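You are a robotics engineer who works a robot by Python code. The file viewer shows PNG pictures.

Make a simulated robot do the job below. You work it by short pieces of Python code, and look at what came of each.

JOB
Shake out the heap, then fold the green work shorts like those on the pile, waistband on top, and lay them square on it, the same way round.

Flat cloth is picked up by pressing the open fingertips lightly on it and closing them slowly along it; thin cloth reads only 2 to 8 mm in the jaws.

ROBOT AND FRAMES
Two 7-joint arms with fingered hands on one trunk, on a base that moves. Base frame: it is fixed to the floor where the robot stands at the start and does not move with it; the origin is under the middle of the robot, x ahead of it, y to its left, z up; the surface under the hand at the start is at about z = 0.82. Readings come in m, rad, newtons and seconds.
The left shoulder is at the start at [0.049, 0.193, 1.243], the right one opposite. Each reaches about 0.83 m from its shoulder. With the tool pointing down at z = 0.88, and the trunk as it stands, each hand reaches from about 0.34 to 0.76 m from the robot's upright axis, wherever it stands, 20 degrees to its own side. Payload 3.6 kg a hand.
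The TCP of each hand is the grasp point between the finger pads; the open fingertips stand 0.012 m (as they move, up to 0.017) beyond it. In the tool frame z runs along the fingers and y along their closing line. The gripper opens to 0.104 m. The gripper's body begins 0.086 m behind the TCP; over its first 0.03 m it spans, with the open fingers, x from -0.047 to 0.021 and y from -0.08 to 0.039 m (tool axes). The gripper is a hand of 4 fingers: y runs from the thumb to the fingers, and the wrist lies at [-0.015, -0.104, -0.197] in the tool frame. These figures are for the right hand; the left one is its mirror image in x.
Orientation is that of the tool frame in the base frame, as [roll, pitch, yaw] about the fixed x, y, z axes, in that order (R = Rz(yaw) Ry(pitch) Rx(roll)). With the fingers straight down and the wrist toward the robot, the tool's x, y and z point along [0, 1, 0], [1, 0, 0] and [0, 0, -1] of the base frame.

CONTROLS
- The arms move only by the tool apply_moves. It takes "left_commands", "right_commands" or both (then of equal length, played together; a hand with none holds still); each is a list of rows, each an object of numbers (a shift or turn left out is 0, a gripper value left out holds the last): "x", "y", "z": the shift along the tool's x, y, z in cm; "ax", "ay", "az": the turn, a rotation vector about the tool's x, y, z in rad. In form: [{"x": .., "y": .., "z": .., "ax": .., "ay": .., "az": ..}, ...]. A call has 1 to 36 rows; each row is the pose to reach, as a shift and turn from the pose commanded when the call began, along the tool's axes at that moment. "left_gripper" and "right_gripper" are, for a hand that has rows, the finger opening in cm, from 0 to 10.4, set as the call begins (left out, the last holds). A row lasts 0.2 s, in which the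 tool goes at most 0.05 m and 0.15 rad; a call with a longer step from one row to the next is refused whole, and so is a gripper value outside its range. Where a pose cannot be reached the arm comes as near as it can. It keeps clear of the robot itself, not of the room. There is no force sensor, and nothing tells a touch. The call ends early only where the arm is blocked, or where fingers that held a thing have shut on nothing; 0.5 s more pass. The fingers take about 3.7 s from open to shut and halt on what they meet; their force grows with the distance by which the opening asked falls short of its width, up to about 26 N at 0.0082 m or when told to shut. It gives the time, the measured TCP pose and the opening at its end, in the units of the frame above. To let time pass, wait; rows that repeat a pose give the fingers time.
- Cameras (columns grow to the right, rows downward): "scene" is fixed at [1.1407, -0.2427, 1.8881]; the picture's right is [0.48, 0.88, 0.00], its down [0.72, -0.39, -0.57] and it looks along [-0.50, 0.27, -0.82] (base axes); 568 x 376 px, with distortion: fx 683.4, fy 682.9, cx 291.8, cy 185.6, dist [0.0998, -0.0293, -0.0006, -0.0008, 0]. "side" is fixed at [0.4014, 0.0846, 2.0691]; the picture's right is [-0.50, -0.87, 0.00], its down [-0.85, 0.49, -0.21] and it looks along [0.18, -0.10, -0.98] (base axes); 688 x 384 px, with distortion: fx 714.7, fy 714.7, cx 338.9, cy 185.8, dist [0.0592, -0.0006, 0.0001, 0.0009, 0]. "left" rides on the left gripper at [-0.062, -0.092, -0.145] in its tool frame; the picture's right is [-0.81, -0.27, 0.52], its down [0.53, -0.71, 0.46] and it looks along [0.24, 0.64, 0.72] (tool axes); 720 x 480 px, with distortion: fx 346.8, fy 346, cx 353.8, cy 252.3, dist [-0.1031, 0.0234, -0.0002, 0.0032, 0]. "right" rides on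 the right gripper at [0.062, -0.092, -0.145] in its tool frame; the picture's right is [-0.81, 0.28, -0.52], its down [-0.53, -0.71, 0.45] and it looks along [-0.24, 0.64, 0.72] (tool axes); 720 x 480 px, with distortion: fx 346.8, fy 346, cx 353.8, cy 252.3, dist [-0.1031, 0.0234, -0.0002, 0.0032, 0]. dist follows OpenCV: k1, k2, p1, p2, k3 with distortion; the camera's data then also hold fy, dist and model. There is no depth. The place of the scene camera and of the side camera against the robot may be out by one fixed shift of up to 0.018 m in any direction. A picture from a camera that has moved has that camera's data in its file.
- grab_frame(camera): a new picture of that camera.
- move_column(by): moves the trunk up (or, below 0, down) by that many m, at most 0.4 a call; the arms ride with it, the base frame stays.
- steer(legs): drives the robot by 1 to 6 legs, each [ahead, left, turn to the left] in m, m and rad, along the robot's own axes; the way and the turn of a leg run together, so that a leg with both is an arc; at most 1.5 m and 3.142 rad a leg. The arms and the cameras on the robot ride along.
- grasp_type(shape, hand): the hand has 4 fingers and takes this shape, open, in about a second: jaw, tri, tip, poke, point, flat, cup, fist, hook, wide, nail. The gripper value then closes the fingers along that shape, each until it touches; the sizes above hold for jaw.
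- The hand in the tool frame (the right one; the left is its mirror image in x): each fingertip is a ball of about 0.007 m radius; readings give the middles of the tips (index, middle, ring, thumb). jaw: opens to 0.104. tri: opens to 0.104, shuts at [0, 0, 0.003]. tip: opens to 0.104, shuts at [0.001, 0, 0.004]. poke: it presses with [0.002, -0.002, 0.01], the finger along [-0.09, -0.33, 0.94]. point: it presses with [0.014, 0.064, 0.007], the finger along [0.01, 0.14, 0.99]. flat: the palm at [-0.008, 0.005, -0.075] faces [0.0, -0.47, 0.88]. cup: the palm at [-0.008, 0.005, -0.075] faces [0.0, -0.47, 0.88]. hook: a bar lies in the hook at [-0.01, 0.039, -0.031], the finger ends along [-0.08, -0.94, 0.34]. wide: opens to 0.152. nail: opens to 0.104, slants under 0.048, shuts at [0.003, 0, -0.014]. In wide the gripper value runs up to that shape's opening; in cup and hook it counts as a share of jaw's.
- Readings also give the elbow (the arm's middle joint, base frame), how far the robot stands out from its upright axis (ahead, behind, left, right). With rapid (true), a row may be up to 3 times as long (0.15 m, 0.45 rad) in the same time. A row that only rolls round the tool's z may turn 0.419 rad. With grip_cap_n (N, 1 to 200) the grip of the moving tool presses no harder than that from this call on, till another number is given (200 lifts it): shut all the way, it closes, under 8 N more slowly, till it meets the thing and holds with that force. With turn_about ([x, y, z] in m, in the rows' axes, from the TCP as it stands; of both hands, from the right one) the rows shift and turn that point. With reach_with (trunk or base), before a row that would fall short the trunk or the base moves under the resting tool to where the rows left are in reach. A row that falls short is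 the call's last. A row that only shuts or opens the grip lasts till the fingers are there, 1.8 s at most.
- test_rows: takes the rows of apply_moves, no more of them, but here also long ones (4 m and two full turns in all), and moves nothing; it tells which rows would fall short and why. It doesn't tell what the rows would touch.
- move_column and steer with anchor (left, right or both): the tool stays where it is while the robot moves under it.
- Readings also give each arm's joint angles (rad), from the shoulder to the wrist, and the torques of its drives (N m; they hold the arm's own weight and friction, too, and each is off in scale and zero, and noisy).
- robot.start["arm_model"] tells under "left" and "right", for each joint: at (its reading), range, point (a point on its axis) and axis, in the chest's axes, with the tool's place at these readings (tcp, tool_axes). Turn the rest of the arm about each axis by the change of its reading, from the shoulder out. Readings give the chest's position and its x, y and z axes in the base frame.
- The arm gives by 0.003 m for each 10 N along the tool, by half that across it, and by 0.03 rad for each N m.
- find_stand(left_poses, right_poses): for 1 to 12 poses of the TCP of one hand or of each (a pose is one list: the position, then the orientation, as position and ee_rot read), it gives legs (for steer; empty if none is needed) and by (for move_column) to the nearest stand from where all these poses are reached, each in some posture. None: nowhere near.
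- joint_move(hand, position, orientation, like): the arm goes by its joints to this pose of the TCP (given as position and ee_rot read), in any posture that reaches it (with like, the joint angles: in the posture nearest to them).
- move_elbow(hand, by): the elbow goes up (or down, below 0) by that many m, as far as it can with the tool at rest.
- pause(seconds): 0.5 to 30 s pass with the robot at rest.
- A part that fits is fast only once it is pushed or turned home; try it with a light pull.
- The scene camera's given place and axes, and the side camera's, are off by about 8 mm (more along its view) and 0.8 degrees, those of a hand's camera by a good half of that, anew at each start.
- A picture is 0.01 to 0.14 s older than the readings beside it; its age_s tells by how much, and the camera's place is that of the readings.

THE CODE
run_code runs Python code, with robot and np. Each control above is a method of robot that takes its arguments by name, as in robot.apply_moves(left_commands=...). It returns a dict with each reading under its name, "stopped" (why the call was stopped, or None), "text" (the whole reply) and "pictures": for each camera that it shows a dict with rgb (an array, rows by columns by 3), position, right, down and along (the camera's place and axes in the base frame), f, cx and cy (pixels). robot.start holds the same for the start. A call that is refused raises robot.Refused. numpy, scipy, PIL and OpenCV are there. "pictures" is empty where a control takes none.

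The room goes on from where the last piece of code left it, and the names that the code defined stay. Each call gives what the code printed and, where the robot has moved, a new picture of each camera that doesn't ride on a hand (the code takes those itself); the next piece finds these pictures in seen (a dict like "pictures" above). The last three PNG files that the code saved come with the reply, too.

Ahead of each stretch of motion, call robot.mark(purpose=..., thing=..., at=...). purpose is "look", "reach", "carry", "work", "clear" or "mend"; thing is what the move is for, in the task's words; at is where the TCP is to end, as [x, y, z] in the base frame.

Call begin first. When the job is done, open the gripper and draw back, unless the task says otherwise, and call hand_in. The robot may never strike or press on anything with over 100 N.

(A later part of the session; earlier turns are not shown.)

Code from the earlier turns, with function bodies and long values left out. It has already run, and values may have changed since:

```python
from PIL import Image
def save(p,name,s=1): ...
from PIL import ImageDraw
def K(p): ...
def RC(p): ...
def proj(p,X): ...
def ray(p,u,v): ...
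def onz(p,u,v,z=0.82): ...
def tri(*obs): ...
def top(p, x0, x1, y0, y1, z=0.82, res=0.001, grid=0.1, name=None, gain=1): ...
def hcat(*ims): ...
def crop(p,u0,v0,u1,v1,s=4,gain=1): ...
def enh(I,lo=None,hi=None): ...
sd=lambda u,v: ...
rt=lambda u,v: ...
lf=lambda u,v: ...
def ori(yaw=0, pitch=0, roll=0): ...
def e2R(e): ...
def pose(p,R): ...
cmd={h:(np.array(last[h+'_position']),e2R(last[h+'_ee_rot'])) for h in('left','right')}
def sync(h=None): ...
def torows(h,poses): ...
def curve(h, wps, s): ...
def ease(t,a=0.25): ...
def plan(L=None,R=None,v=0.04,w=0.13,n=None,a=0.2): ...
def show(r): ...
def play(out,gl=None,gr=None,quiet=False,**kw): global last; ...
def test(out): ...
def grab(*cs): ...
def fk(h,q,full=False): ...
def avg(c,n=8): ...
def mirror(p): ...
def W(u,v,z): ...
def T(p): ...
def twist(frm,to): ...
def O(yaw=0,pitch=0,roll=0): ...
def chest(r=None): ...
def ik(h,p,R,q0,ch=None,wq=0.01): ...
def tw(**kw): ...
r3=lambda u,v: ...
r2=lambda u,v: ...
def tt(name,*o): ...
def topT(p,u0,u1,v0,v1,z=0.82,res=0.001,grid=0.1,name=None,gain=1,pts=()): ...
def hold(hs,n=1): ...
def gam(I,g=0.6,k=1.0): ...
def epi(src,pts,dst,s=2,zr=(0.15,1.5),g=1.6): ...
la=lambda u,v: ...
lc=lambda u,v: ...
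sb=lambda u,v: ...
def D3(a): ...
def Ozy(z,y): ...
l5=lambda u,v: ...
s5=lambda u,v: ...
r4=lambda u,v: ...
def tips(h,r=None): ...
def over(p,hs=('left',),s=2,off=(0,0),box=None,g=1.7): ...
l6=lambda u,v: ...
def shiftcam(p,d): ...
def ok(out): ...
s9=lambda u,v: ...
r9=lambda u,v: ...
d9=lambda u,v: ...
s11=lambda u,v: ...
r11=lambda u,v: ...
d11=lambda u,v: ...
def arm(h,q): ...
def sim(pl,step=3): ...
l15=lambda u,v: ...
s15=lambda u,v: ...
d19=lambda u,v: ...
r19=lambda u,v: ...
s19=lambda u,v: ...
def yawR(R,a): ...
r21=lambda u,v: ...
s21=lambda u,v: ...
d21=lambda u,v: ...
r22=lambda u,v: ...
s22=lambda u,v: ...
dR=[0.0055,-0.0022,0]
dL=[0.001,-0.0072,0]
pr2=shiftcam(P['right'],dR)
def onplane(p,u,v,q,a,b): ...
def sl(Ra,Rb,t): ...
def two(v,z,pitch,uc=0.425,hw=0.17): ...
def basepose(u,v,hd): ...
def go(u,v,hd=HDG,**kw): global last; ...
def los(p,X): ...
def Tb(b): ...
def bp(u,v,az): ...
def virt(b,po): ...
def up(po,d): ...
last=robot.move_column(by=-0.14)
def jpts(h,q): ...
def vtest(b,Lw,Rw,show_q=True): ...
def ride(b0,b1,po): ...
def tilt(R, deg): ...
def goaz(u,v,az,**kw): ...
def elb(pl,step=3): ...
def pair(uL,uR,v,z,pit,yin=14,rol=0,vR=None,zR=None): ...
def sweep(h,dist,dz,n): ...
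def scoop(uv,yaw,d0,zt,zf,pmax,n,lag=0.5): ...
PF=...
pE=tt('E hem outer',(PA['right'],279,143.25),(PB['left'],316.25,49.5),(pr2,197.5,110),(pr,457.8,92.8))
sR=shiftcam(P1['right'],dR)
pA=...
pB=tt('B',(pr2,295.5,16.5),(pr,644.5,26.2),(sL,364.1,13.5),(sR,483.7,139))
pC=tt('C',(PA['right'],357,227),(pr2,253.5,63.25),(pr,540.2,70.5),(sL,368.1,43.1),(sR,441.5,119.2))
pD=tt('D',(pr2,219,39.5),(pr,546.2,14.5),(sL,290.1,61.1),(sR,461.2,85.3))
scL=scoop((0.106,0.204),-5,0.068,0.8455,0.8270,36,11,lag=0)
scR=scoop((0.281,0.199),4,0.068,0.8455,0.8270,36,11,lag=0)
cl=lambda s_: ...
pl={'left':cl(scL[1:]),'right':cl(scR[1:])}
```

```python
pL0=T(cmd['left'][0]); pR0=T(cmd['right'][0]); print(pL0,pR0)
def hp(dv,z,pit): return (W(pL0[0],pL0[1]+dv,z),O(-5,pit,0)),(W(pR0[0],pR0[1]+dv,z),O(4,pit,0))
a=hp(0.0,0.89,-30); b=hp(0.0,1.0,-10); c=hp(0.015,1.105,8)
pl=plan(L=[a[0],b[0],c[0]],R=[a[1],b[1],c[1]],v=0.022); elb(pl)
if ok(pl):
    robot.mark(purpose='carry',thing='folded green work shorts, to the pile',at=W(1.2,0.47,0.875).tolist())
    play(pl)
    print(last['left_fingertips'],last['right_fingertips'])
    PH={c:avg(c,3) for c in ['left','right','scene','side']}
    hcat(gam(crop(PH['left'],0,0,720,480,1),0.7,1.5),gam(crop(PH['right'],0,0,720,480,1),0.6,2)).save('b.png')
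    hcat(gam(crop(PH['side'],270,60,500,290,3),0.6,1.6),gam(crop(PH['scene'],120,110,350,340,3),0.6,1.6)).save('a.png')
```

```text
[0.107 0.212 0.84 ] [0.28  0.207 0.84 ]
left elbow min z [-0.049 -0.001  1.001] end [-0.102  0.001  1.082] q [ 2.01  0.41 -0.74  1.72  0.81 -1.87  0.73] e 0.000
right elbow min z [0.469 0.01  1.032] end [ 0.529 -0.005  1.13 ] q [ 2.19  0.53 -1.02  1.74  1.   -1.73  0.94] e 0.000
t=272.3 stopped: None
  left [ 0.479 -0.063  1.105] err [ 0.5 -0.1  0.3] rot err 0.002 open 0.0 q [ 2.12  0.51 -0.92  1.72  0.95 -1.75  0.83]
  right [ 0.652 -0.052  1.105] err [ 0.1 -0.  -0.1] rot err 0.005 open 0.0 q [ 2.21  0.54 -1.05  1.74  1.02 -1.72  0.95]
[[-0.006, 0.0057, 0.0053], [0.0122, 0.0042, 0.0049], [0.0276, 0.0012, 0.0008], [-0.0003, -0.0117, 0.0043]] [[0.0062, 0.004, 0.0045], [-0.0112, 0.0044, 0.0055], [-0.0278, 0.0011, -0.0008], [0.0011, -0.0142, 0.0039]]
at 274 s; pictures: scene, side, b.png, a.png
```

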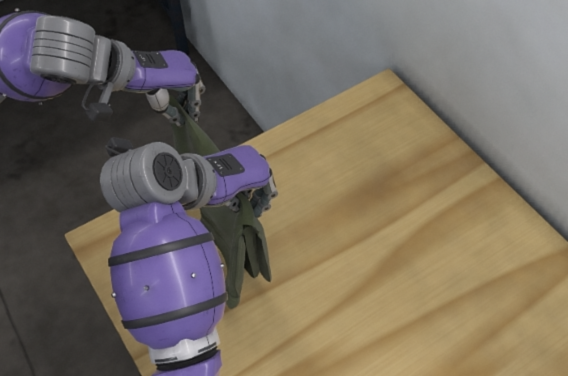

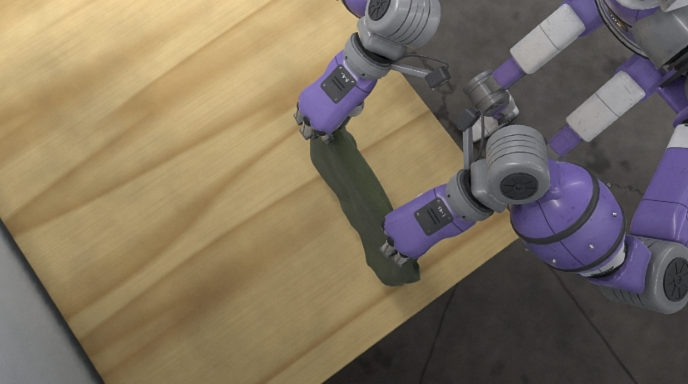

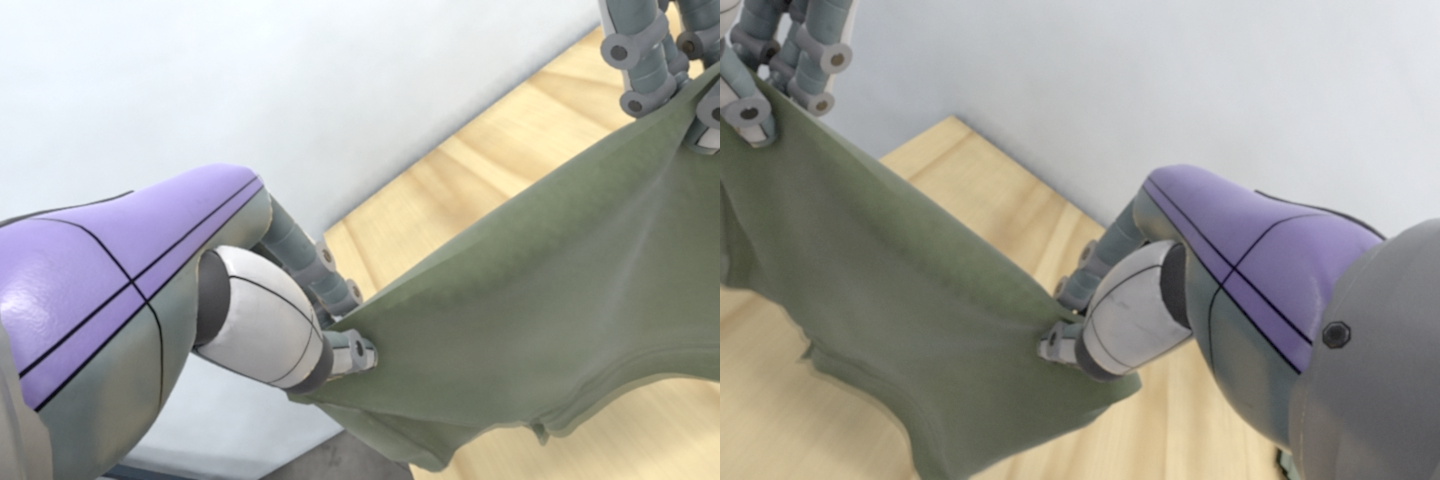

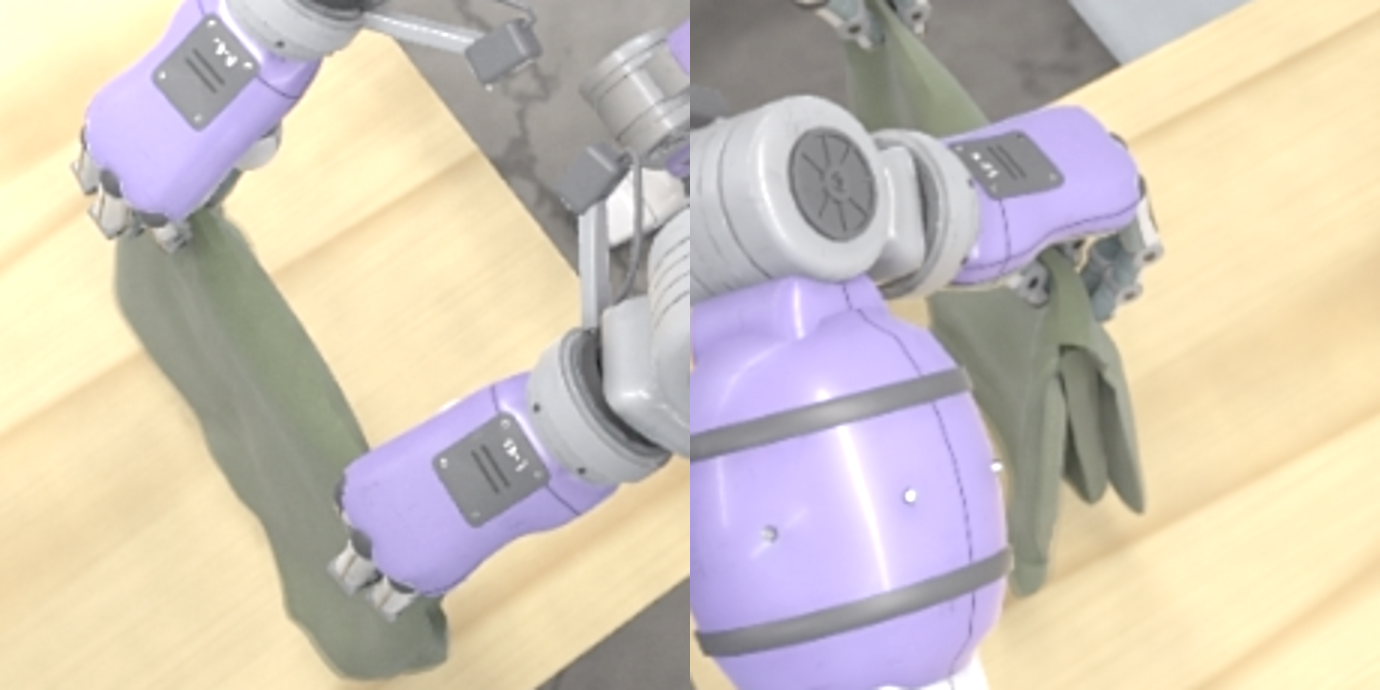

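```python
Bp=np.array([(0.063,0.247),(0.33,0.241),(0.14,-0.008),(0.325,-0.005),(0.04,0.046)])
Pp=np.array([T(x_)[:2] for x_ in (pA,pD,pC,pB,pE)])
def fit2(A_,B_):
    a_,b_=A_.mean(0),B_.mean(0); H_=(A_-a_).T@(B_-b_); th=np.arctan2(H_[0,1]-H_[1,0],H_[0,0]+H_[1,1])
    R_=np.array([[np.cos(th),-np.sin(th)],[np.sin(th),np.cos(th)]]); return R_,b_-R_@a_,np.degrees(th)
R2,t2,ang=fit2(Bp,Pp); print(ang,np.round((Bp@R2.T+t2-Pp)*1000))
ax_=R2@np.array([0,1.0]); fL=R2@np.array([0.107,0.216])+t2; fR=R2@np.array([0.28,0.211])+t2; print(fL,fR,ax_)
def onp(back,z,pit,side=0):
    o=-back*ax_+side*(R2@np.array([1.0,0])); return (W(*(fL+o),z),O(ang-4,pit,0)),(W(*(fR+o),z),O(ang+4,pit,0))
cen=(fL+fR)/2
for az,ub,vb_ in [(76,0.94,-0.16),(80,0.98,-0.16)]:
    bF=bp(ub,vb_,az); m=onp(0.12,0.96,0); e=onp(0,0.878,-20)
    print(az,vtest(bF,[m[0],e[0]],[m[1],e[1]]))
    print('   start of drag',T(m[0][0]-0.5*D3((ax_[0],ax_[1],0))),T(m[1][0]-0.5*D3((ax_[0],ax_[1],0))))
```

```text
-22.149309534218926 [[  5.   2.]
 [ -0.  -8.]
 [ -3.  12.]
 [ -2.  13.]
 [  1. -19.]]
[1.03  0.544] [1.188 0.474] [0.377 0.926]
76 (10 rows) every row is in reach
      left q [ 2.09 -0.06 -1.05  0.22  1.04 -1.33  0.04] e 0.000 elbow [0.889 0.257 1.097] wrist [1.003 0.523 1.099]
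      right q [ 1.98  0.24 -1.19  0.89  1.05 -1.5   0.66] e 0.000 elbow [1.266 0.163 1.061] wrist [1.193 0.44  1.099]
   start of drag [ 0.796 -0.03   0.96 ] [ 0.954 -0.1    0.96 ]
80 (10 rows) every row is in reach
      left q [ 2.09 -0.08 -1.05  0.22  1.06 -1.33 -0.02] e 0.000 elbow [0.904 0.251 1.097] wrist [1.003 0.523 1.099]
      right q [ 1.96  0.31 -1.19  1.04  1.04 -1.55  0.79] e 0.000 elbow [1.303 0.176 1.055] wrist [1.193 0.44  1.099]
   start of drag [ 0.796 -0.03   0.96 ] [ 0.954 -0.1    0.96 ]
at 276 s; pictures: scene, side
```

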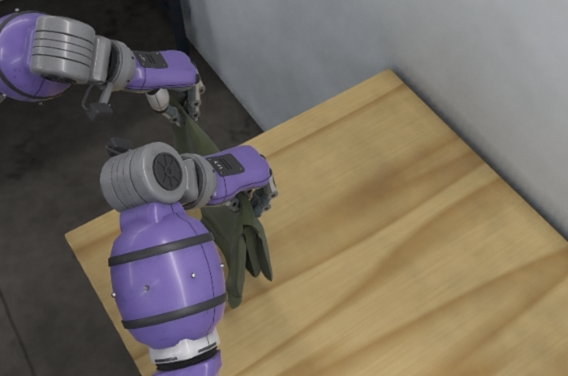

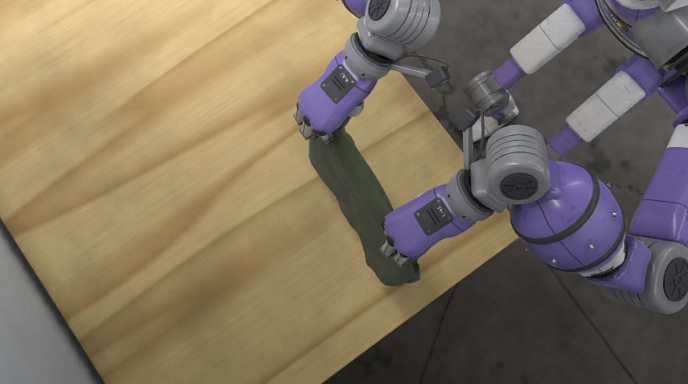

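```python
I=gam(crop(pr2,360,0,720,300,3),0.6,1.8); D=ImageDraw.Draw(I)
for x_ in [W(0.74,-0.68,0),W(0.7,-1.0,0),W(1.2,-0.9,0),W(1.4,-0.5,0),W(1.28,0.03,0),W(1.5,-0.1,0)]:
    u,v=proj(pr2,x_)[0]; u=(u-360)*3; v*=3; D.ellipse([u-4,v-4,u+4,v+4],outline='red'); D.text((u+5,v),str(T(x_)[:2].round(2)),fill='red')
I.save('a.png')
I=gam(crop(sR,0,0,720,480,2),0.6,1.5); D=ImageDraw.Draw(I)
for x_ in [W(0.74,-0.68,0),W(0.7,-1.0,0),W(1.2,-0.9,0),W(1.4,-0.5,0),W(1.28,0.03,0),W(1.0,0.1,0),W(1.0,0.1,0.4)]:
    u,v=proj(sR,x_)[0]*2; D.ellipse([u-4,v-4,u+4,v+4],outline='red'); D.text((u+5,v),str(T(x_).round(2)),fill='red')
I.save('b.png')
```

```text
at 276 s; pictures: a.png, b.png
```

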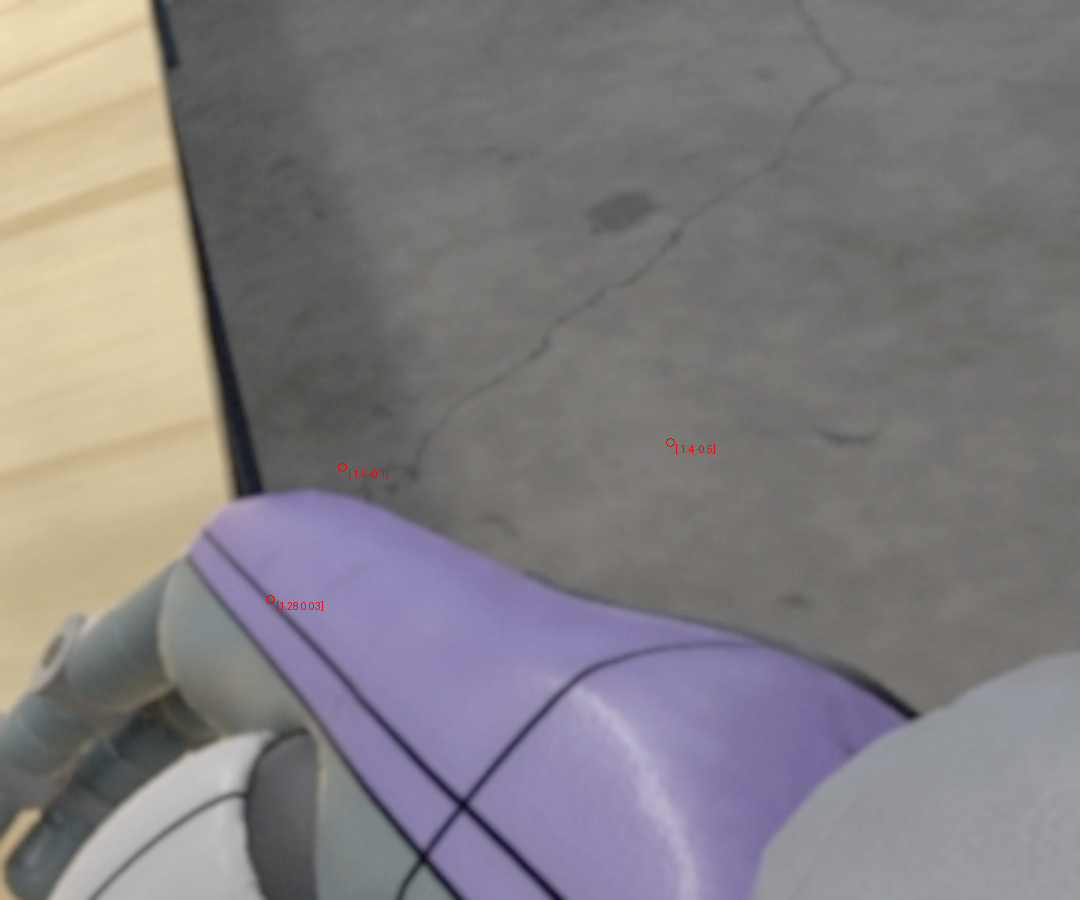

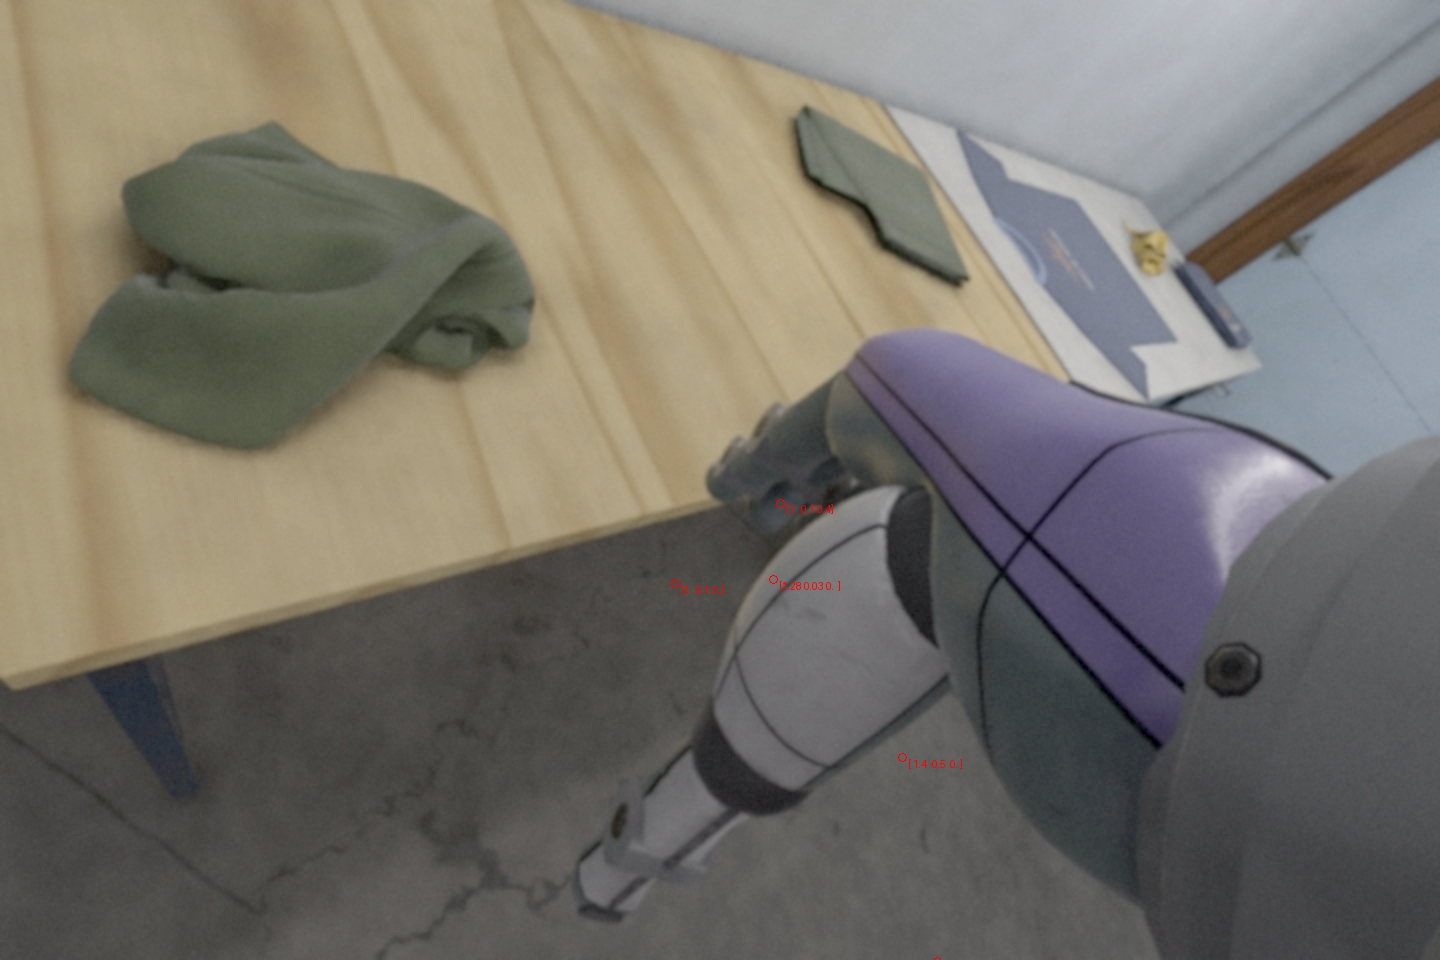

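```python
uF,vF,azF=0.95,-0.157,76; run_=0.56
robot.mark(purpose='carry',thing='folded green work shorts, onto the pile',at=W(*fR,0.878).tolist())
goaz(uF-run_*ax_[0],vF-run_*ax_[1],azF)
m=onp(0.115+run_,0.965,-3)
pl=plan(L=[m[0]],R=[m[1]],v=0.025); elb(pl); print(T(m[0][0]),T(m[1][0]))
if ok(pl):
    play(pl)
    print(T(last['left_elbow']),T(last['right_elbow']))
    PH={c:avg(c,3) for c in ['left','right']}
    hcat(gam(crop(PH['left'],0,0,720,480,1),0.7,1.5),gam(crop(PH['right'],0,0,720,480,1),0.6,2)).save('b.png')
```

```text
leg [-0.244 -0.567 -0.249]
None base [ 0.729 -0.675  0.   ] 1.442 L [ 0.777 -0.07   1.105] R [ 0.945 -0.116  1.105]
left elbow min z [ 0.476 -0.254  1.044] end [ 0.476 -0.254  1.044] q [ 1.88  0.57 -0.99  1.76  0.98 -1.61  0.74] e 0.000
right elbow min z [ 1.141 -0.401  1.069] end [ 1.141 -0.401  1.069] q [ 1.99  0.57 -1.16  1.9   0.96 -1.76  1.22] e 0.000
[ 0.775 -0.081  0.965] [ 0.934 -0.151  0.965]
t=283.4 stopped: None
  left [ 1.174 -0.306  0.965] err [ 0.5 -0.6 -0.1] rot err 0.004 open 0.0 q [ 1.87  0.57 -0.99  1.76  0.98 -1.61  0.74]
  right [ 1.338 -0.36   0.965] err [0.5 0.1 0. ] rot err 0.004 open 0.0 q [ 1.98  0.57 -1.15  1.89  0.96 -1.76  1.22]
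[ 0.477 -0.254  1.043] [ 1.142 -0.401  1.068]
at 284 s; pictures: scene, side, b.png
```

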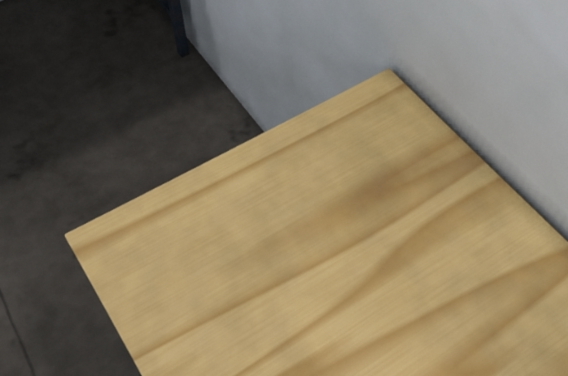

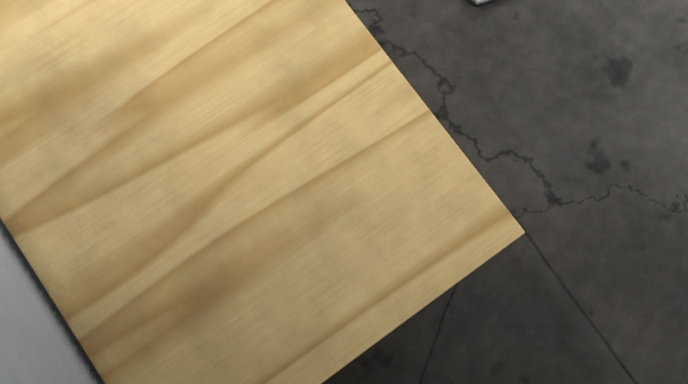

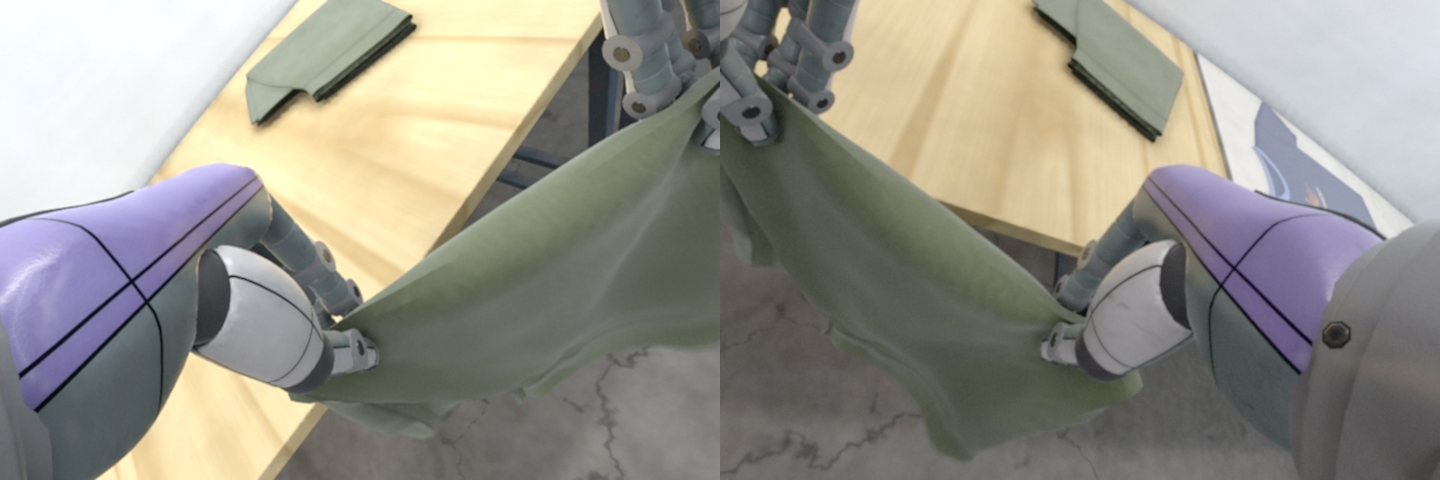

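```python
PI={c:avg(c,10) for c in ['left','right']}
iL=shiftcam(PI['left'],dL); iR=shiftcam(PI['right'],dR)
ims=[]
for p_,box,g_ in ((iL,(230,0,430,140),1.1),(iR,(295,0,495,150),1.7)):
    I=gam(crop(p_,*box,4),0.7,g_); D=ImageDraw.Draw(I)
    for x_ in (pA,pB,pC,pD,pE):
        u,v=proj(p_,x_)[0]; u=(u-box[0]+.5)*4; v=(v-box[1]+.5)*4; D.ellipse([u-3,v-3,u+3,v+3],outline='red')
    ims.append(I)
hcat(*ims).save('a.png')
hcat(topT(iL,0.82,1.32,0.18,0.66,0.851,0.0007,0.05,gain=1.0,pts=Pp),topT(iR,0.82,1.32,0.18,0.66,0.851,0.0007,0.05,gain=1.5,pts=Pp)).save('b.png')
def onv(p,u,v,vv):
    d=ray(p,u,v); a_=T(p['position']); dd=T(p['position']+d)-a_; return a_+dd*(vv-a_[1])/dd[1]
print('leg',onv(iL,589,120,0.04),onv(iL,607,120,0.0),onv(iR,336,265,0.04))
```

```text
leg [1.275 0.04  0.557] [1.252 0.    0.593] [1.058 0.04  0.691]
at 285 s; pictures: a.png, b.png
```

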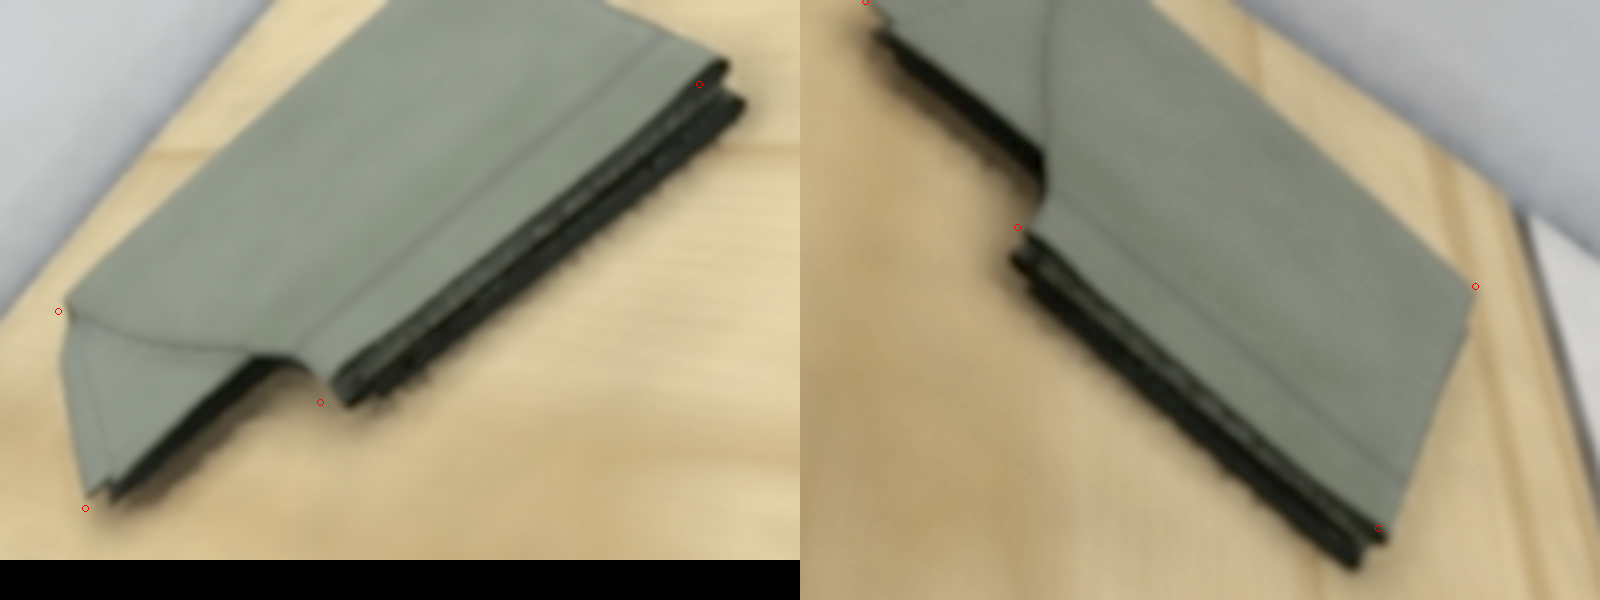

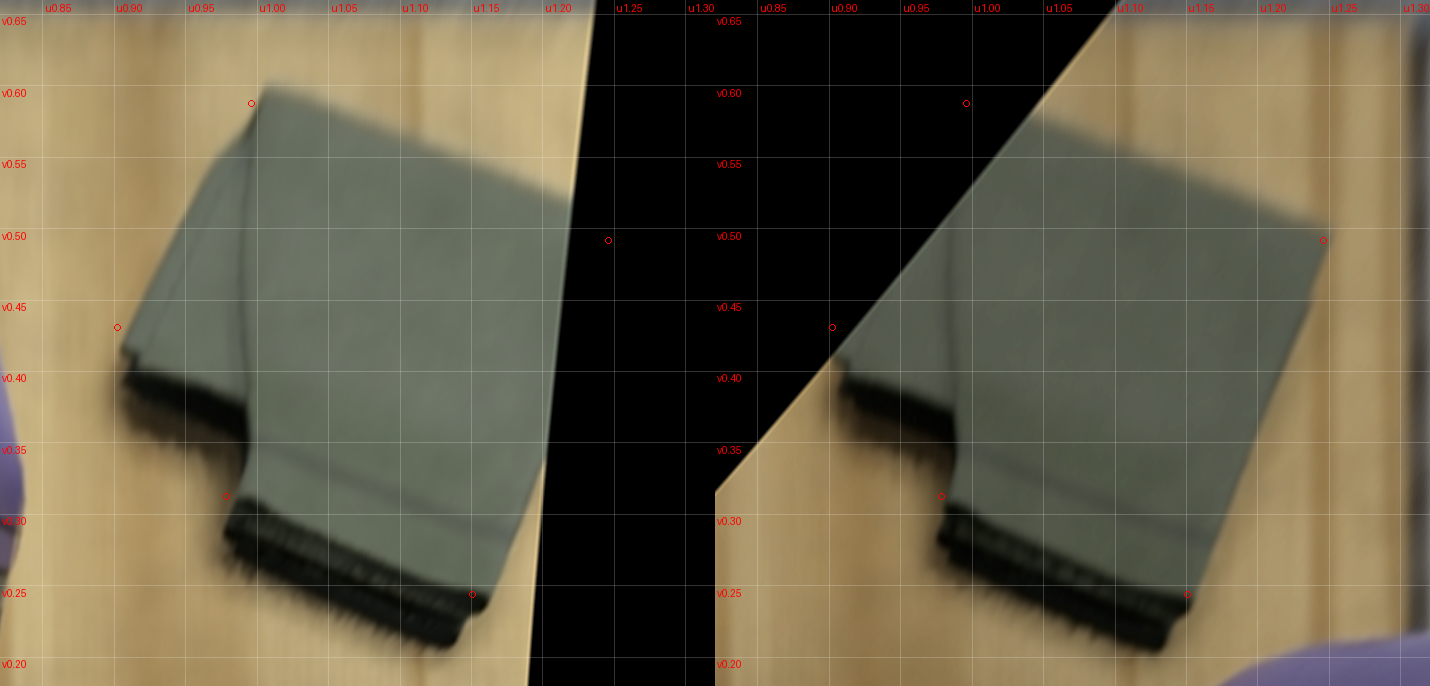

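```python
Pp=np.array([(1.0,0.591),(1.25,0.496),(0.985,0.308),(1.156,0.242),(0.908,0.422)])
ang=-20.6; th=np.radians(ang); R2=np.array([[np.cos(th),-np.sin(th)],[np.sin(th),np.cos(th)]]); t2=Pp.mean(0)-R2@Bp.mean(0)
print(np.round((Bp@R2.T+t2-Pp)*1000))
ax_=R2@np.array([0,1.0]); fL=R2@np.array([0.107,0.216])+t2; fR=R2@np.array([0.28,0.211])+t2; print(fL,fR)
goaz(0.953,-0.158,76)
print(T(last['left_elbow']),T(last['right_elbow']))
PJ={c:avg(c,6) for c in ['left','right']}
jL=shiftcam(PJ['left'],dL); jR=shiftcam(PJ['right'],dR)
hcat(gam(crop(jL,0,0,720,480,1),0.7,1.3),gam(crop(jR,0,0,720,480,1),0.6,1.8)).save('b.png')
hcat(topT(jL,0.82,1.32,0.18,0.66,0.851,0.0007,0.05,gain=1.2,pts=Pp),topT(jR,0.82,1.32,0.18,0.66,0.851,0.0007,0.05,gain=1.7,pts=Pp)).save('a.png')
```

```text
[[  1.  -5.]
 [ -1.  -9.]
 [ -2.  13.]
 [  1.  16.]
 [  1. -16.]]
[1.031 0.542] [1.191 0.476]
leg [ 0.554 -0.1   -0.009]
None base [ 0.954 -0.136  0.   ] 1.437 L [1.001 0.458 0.966] R [1.159 0.388 0.966]
[0.703 0.286 1.043] [1.367 0.139 1.068]
at 288 s; pictures: scene, side, b.png, a.png
```

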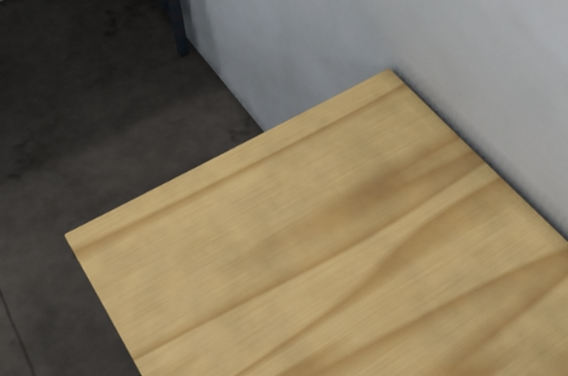

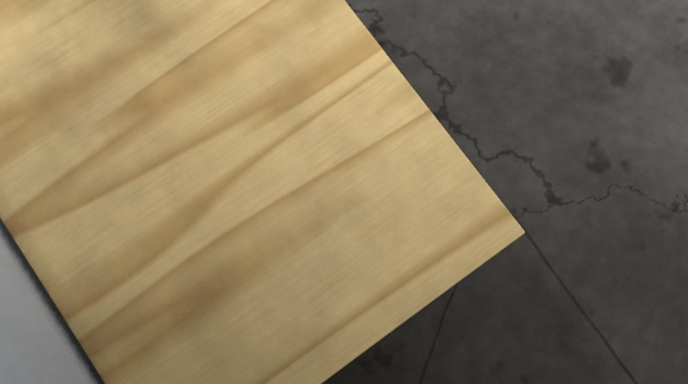

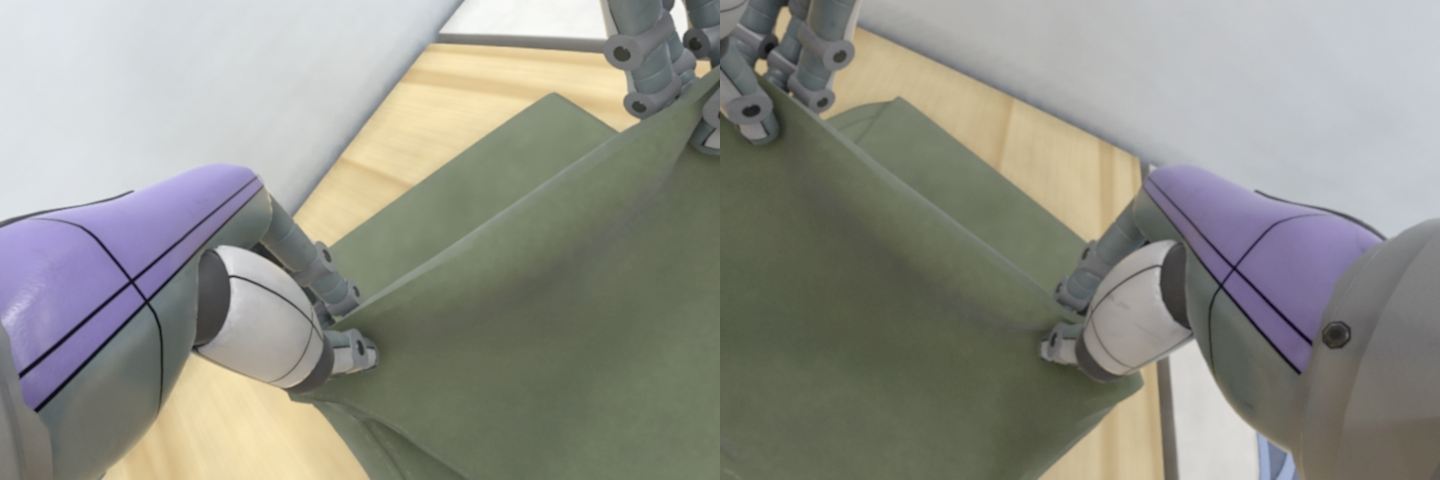

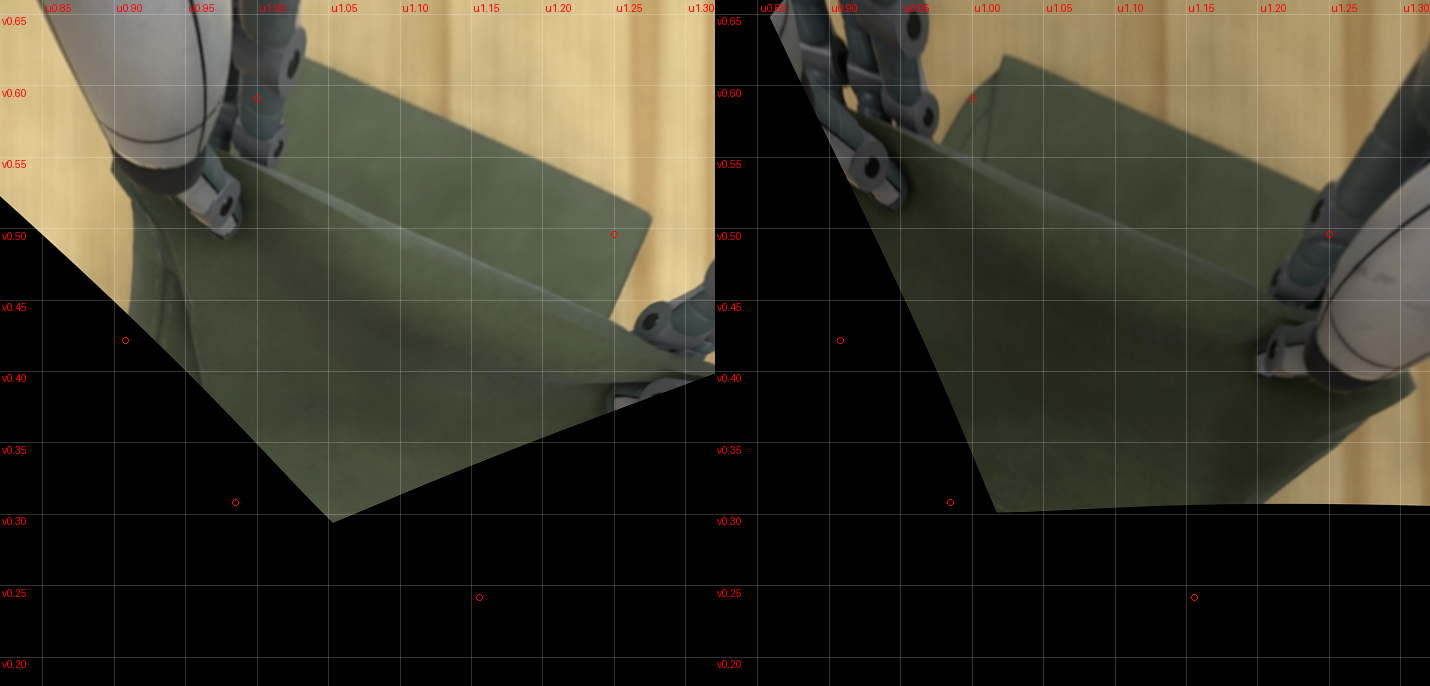

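```python
ims=[topT(p_,0.9,1.45,0.4,0.85,0.821,0.0008,0.05,gain=g_) for p_,g_ in ((iL,1.0),(iR,1.5),(jL,1.0),(jR,1.5))]
a=hcat(*ims[:2]); b=hcat(*ims[2:]); o=Image.new('RGB',(a.width,a.height*2)); o.paste(a,(0,0)); o.paste(b,(0,a.height)); o.save('a.png')
hcat(gam(crop(jL,500,60,640,160,5),0.7,1.2),gam(crop(jR,100,70,240,170,5),0.6,1.8)).save('b.png')
print(last['text'])
```

```text
clock: 288.0
left_position: [1.3465, 0.2526, 0.9657]
left_ee_rot: [-3.091, 0.003, 2.78]
left_opening: 0.0
left_shape: jaw
left_fingertips: [[-0.006, 0.0057, 0.0053], [0.0122, 0.0042, 0.0049], [0.0276, 0.0012, 0.0008], [-0.0008, -0.0121, 0.0039]]
left_joint angles: [1.876, 0.572, -0.986, 1.759, 0.981, -1.611, 0.742]
left_joint torques: [14.53, 0.84, 8.64, 0.39, -0.59, 0.3, 0.16]
left_elbow: [1.066, 0.053, 1.043]
right_position: [1.5108, 0.1988, 0.966]
right_ee_rot: [-3.093, 0.0, 2.92]
right_opening: 0.0
right_shape: jaw
right_fingertips: [[0.0062, 0.004, 0.0045], [-0.0112, 0.0044, 0.0055], [-0.0278, 0.0011, -0.0008], [-0.0003, -0.0145, 0.0037]]
right_joint angles: [1.986, 0.572, -1.155, 1.897, 0.953, -1.763, 1.218]
right_joint torques: [16.07, 0.65, 7.01, 0.69, -0.86, 0.2, 0.1]
right_elbow: [1.741, -0.03, 1.068]
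trunk travel left (down, up): [-0.331, 0.205]
robot x, y, heading: [1.3569, -0.3426, 1.437]
stands out: [0.64, 0.28, 0.42, 0.41]
chest position: [1.3671, -0.2764, 1.1103]
chest axes: [[0.1086, 0.8351, -0.5393], [-0.9917, 0.1288, -0.0001], [0.0694, 0.5348, 0.8421]]
at 288 s; pictures: a.png, b.png
```

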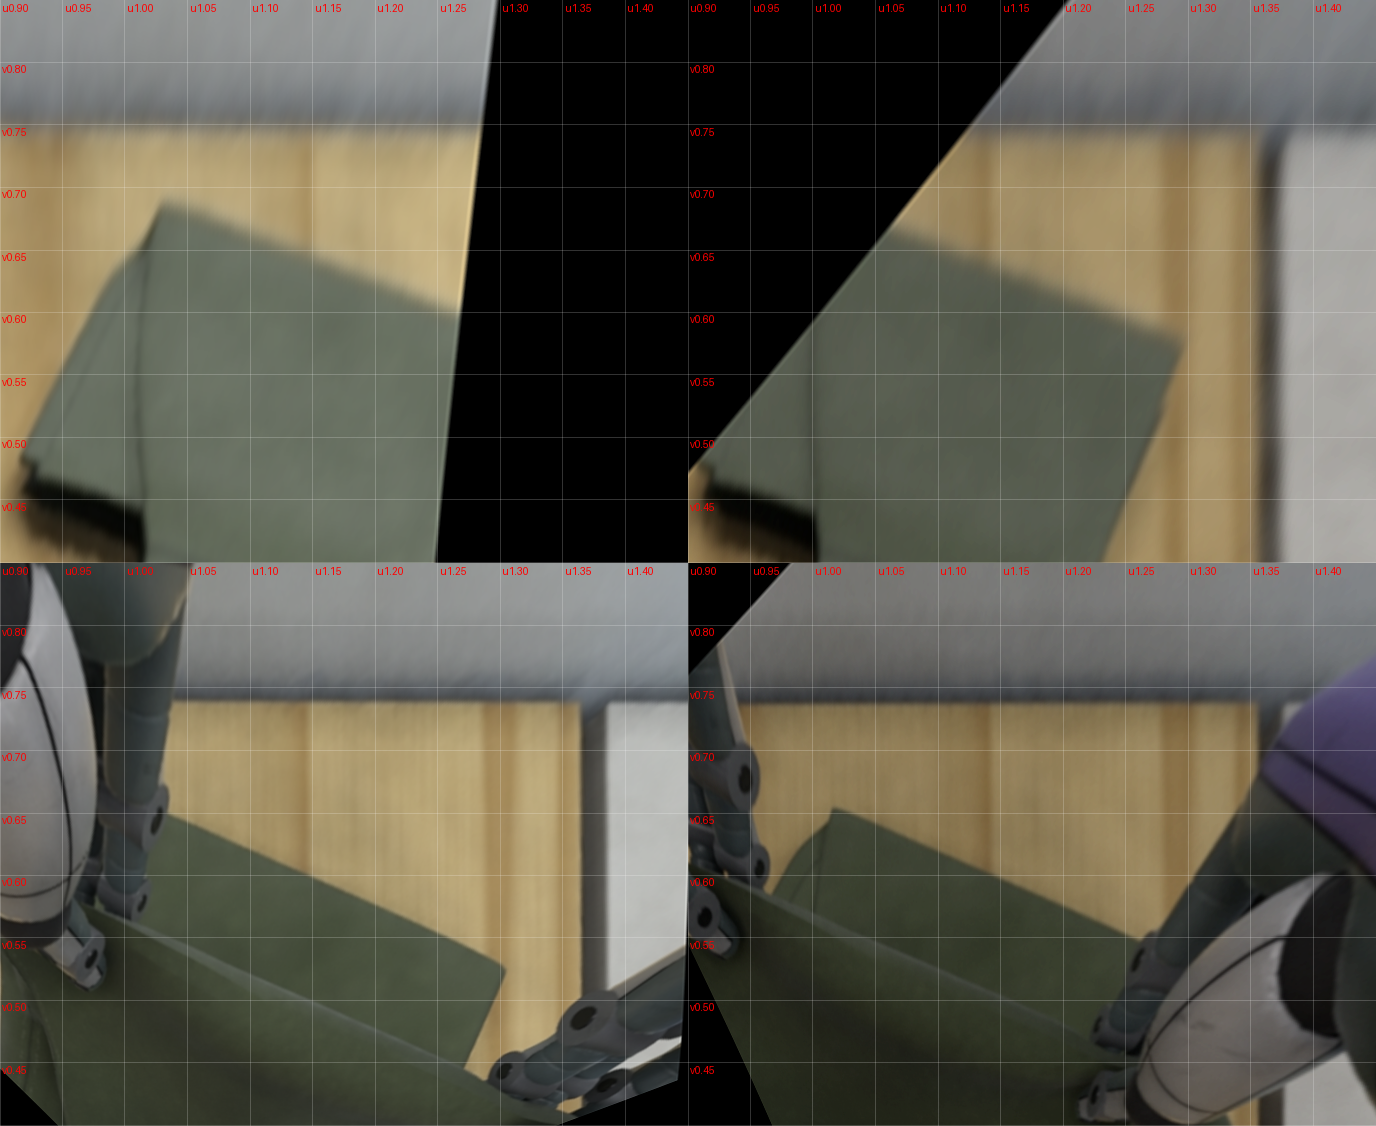

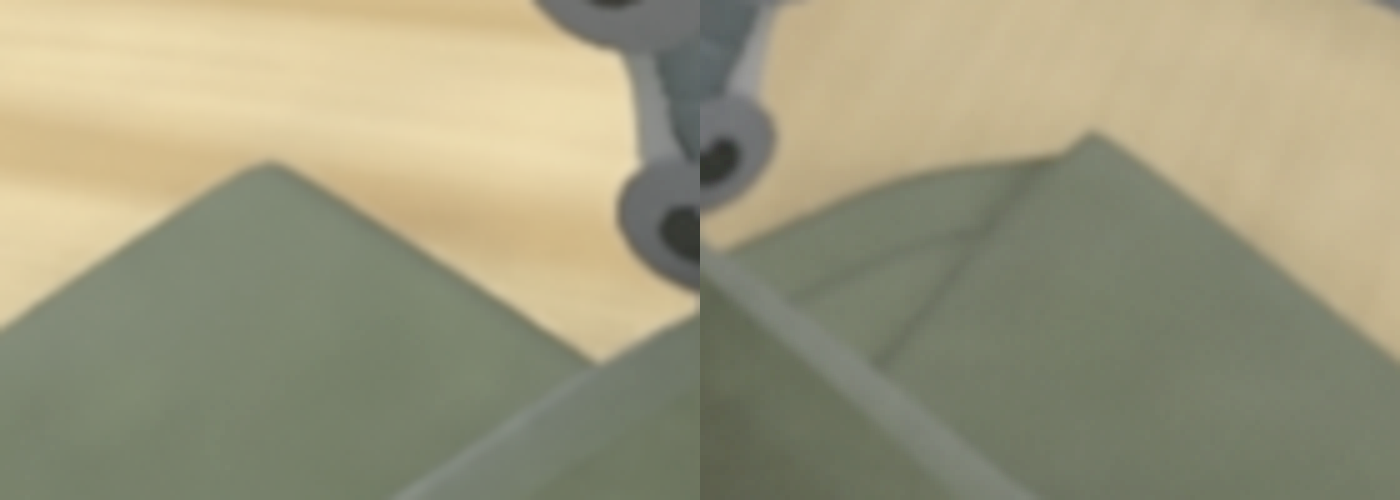

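```python
def onu(p,u,v,uu):
    d=ray(p,u,v); a_=T(p['position']); dd=T(p['position']+d)-a_; return a_+dd*(uu-a_[0])/dd[0]
Sc=PF['scene']
for nm,px,us in (('waist',(232.3,308.3),(0.31,0.325)),('inner leg',(255,277.7),(0.295,0.305)),('outer leg',(270.7,281),(0.305,0.318))):
    print(nm,[np.round(onu(Sc,*px,uu)-np.array([0,0.222,1.105]),3) for uu in us])
pA2=onz(jR,318.3,96.0,0.852); pD2=onz(jL,554,91.8,0.852); print(T(pA2),T(pD2))
for z in (0.845,0.852,0.86): print(z,T(onz(jR,318.3,96.0,z)),T(onz(jR,178.3,96.0,z)),T(onz(jL,554,91.8,z)),'edge L',T(onz(jL,340,238,z)),'edge R',T(onz(jR,360,236,z)))
```

```text
waist [array([ 0.31 , -0.057, -0.235]), array([ 0.325, -0.064, -0.201])]
inner leg [array([ 0.295, -0.004, -0.212]), array([ 0.305, -0.009, -0.19 ])]
outer leg [array([ 0.305,  0.019, -0.233]), array([ 0.318,  0.012, -0.203])]
[1.165 0.721 0.852] [1.275 0.507 0.852]
0.845 [1.168 0.731 0.845] [1.021 0.628 0.845] [1.282 0.511 0.845] edge L [1.049 0.62  0.845] edge R [1.238 0.536 0.845]
0.852 [1.165 0.721 0.852] [1.022 0.62  0.852] [1.275 0.507 0.852] edge L [1.049 0.614 0.852] edge R [1.234 0.531 0.852]
0.86 [1.163 0.709 0.86 ] [1.024 0.612 0.86 ] [1.268 0.502 0.86 ] edge L [1.048 0.606 0.86 ] edge R [1.229 0.525 0.86 ]
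at 288 s; pictures: none, as the robot has not moved
```

```python
Pp0=Pp.copy(); t20=t2.copy(); R20=R2.copy()
def setpile(A_,D_):
    global R2,t2,ang,ax_,fL,fR,Pp
    Rm,tm,da=fit2(Pp0[:2],np.array([A_,D_])); Pp=Pp0@Rm.T+tm; R2=Rm@R20; t2=Rm@t20+tm; ang=-20.6+da
    ax_=R2@np.array([0,1.0]); fL=R2@np.array([0.107,0.216])+t2; fR=R2@np.array([0.28,0.211])+t2
    print('pile turned %.1f, centre moved'%da,np.round(Pp.mean(0)-Pp0.mean(0),3),'fL',fL,'fR',fR)
setpile((1.022,0.62),(1.273,0.507))
a=onp(0.132,0.995,-3); b=onp(0.112,1.017,-3)
pl=plan(L=[a[0],b[0]],R=[a[1],b[1]],v=0.014); elb(pl)
if ok(pl):
    play(pl)
    PK={c:avg(c,6) for c in ['left','right']}
    kL=shiftcam(PK['left'],dL); kR=shiftcam(PK['right'],dR)
    hcat(gam(crop(kL,0,0,720,480,1),0.7,1.3),gam(crop(kR,0,0,720,480,1),0.6,1.8)).save('b.png')
    hcat(topT(kL,0.85,1.35,0.2,0.68,0.852,0.0007,0.05,gain=1.2,pts=Pp),topT(kR,0.85,1.35,0.2,0.68,0.852,0.0007,0.05,gain=1.7,pts=Pp)).save('a.png')
```

```text
pile turned -3.4, centre moved [0.015 0.024] fL [1.054 0.568] fR [1.21  0.493]
left elbow min z [0.702 0.285 1.045] end [0.72  0.294 1.073] q [ 1.99  0.52 -0.96  1.65  1.05 -1.67  0.67] e 0.000
right elbow min z [1.367 0.138 1.071] end [1.36  0.146 1.097] q [ 2.08  0.54 -1.11  1.83  1.03 -1.84  1.2 ] e 0.000
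t=289.9 stopped: None
  left [1.353 0.261 1.016] err [ 0.5  0.6 -0.7] rot err 0.002 open 0.0 q [ 1.99  0.52 -0.96  1.66  1.05 -1.67  0.67]
  right [1.515 0.203 1.017] err [-0.   1.5 -0.1] rot err 0.006 open 0.0 q [ 2.18  0.57 -1.22  1.83  1.11 -1.76  1.24]
at 290 s; pictures: scene, side, b.png, a.png
```

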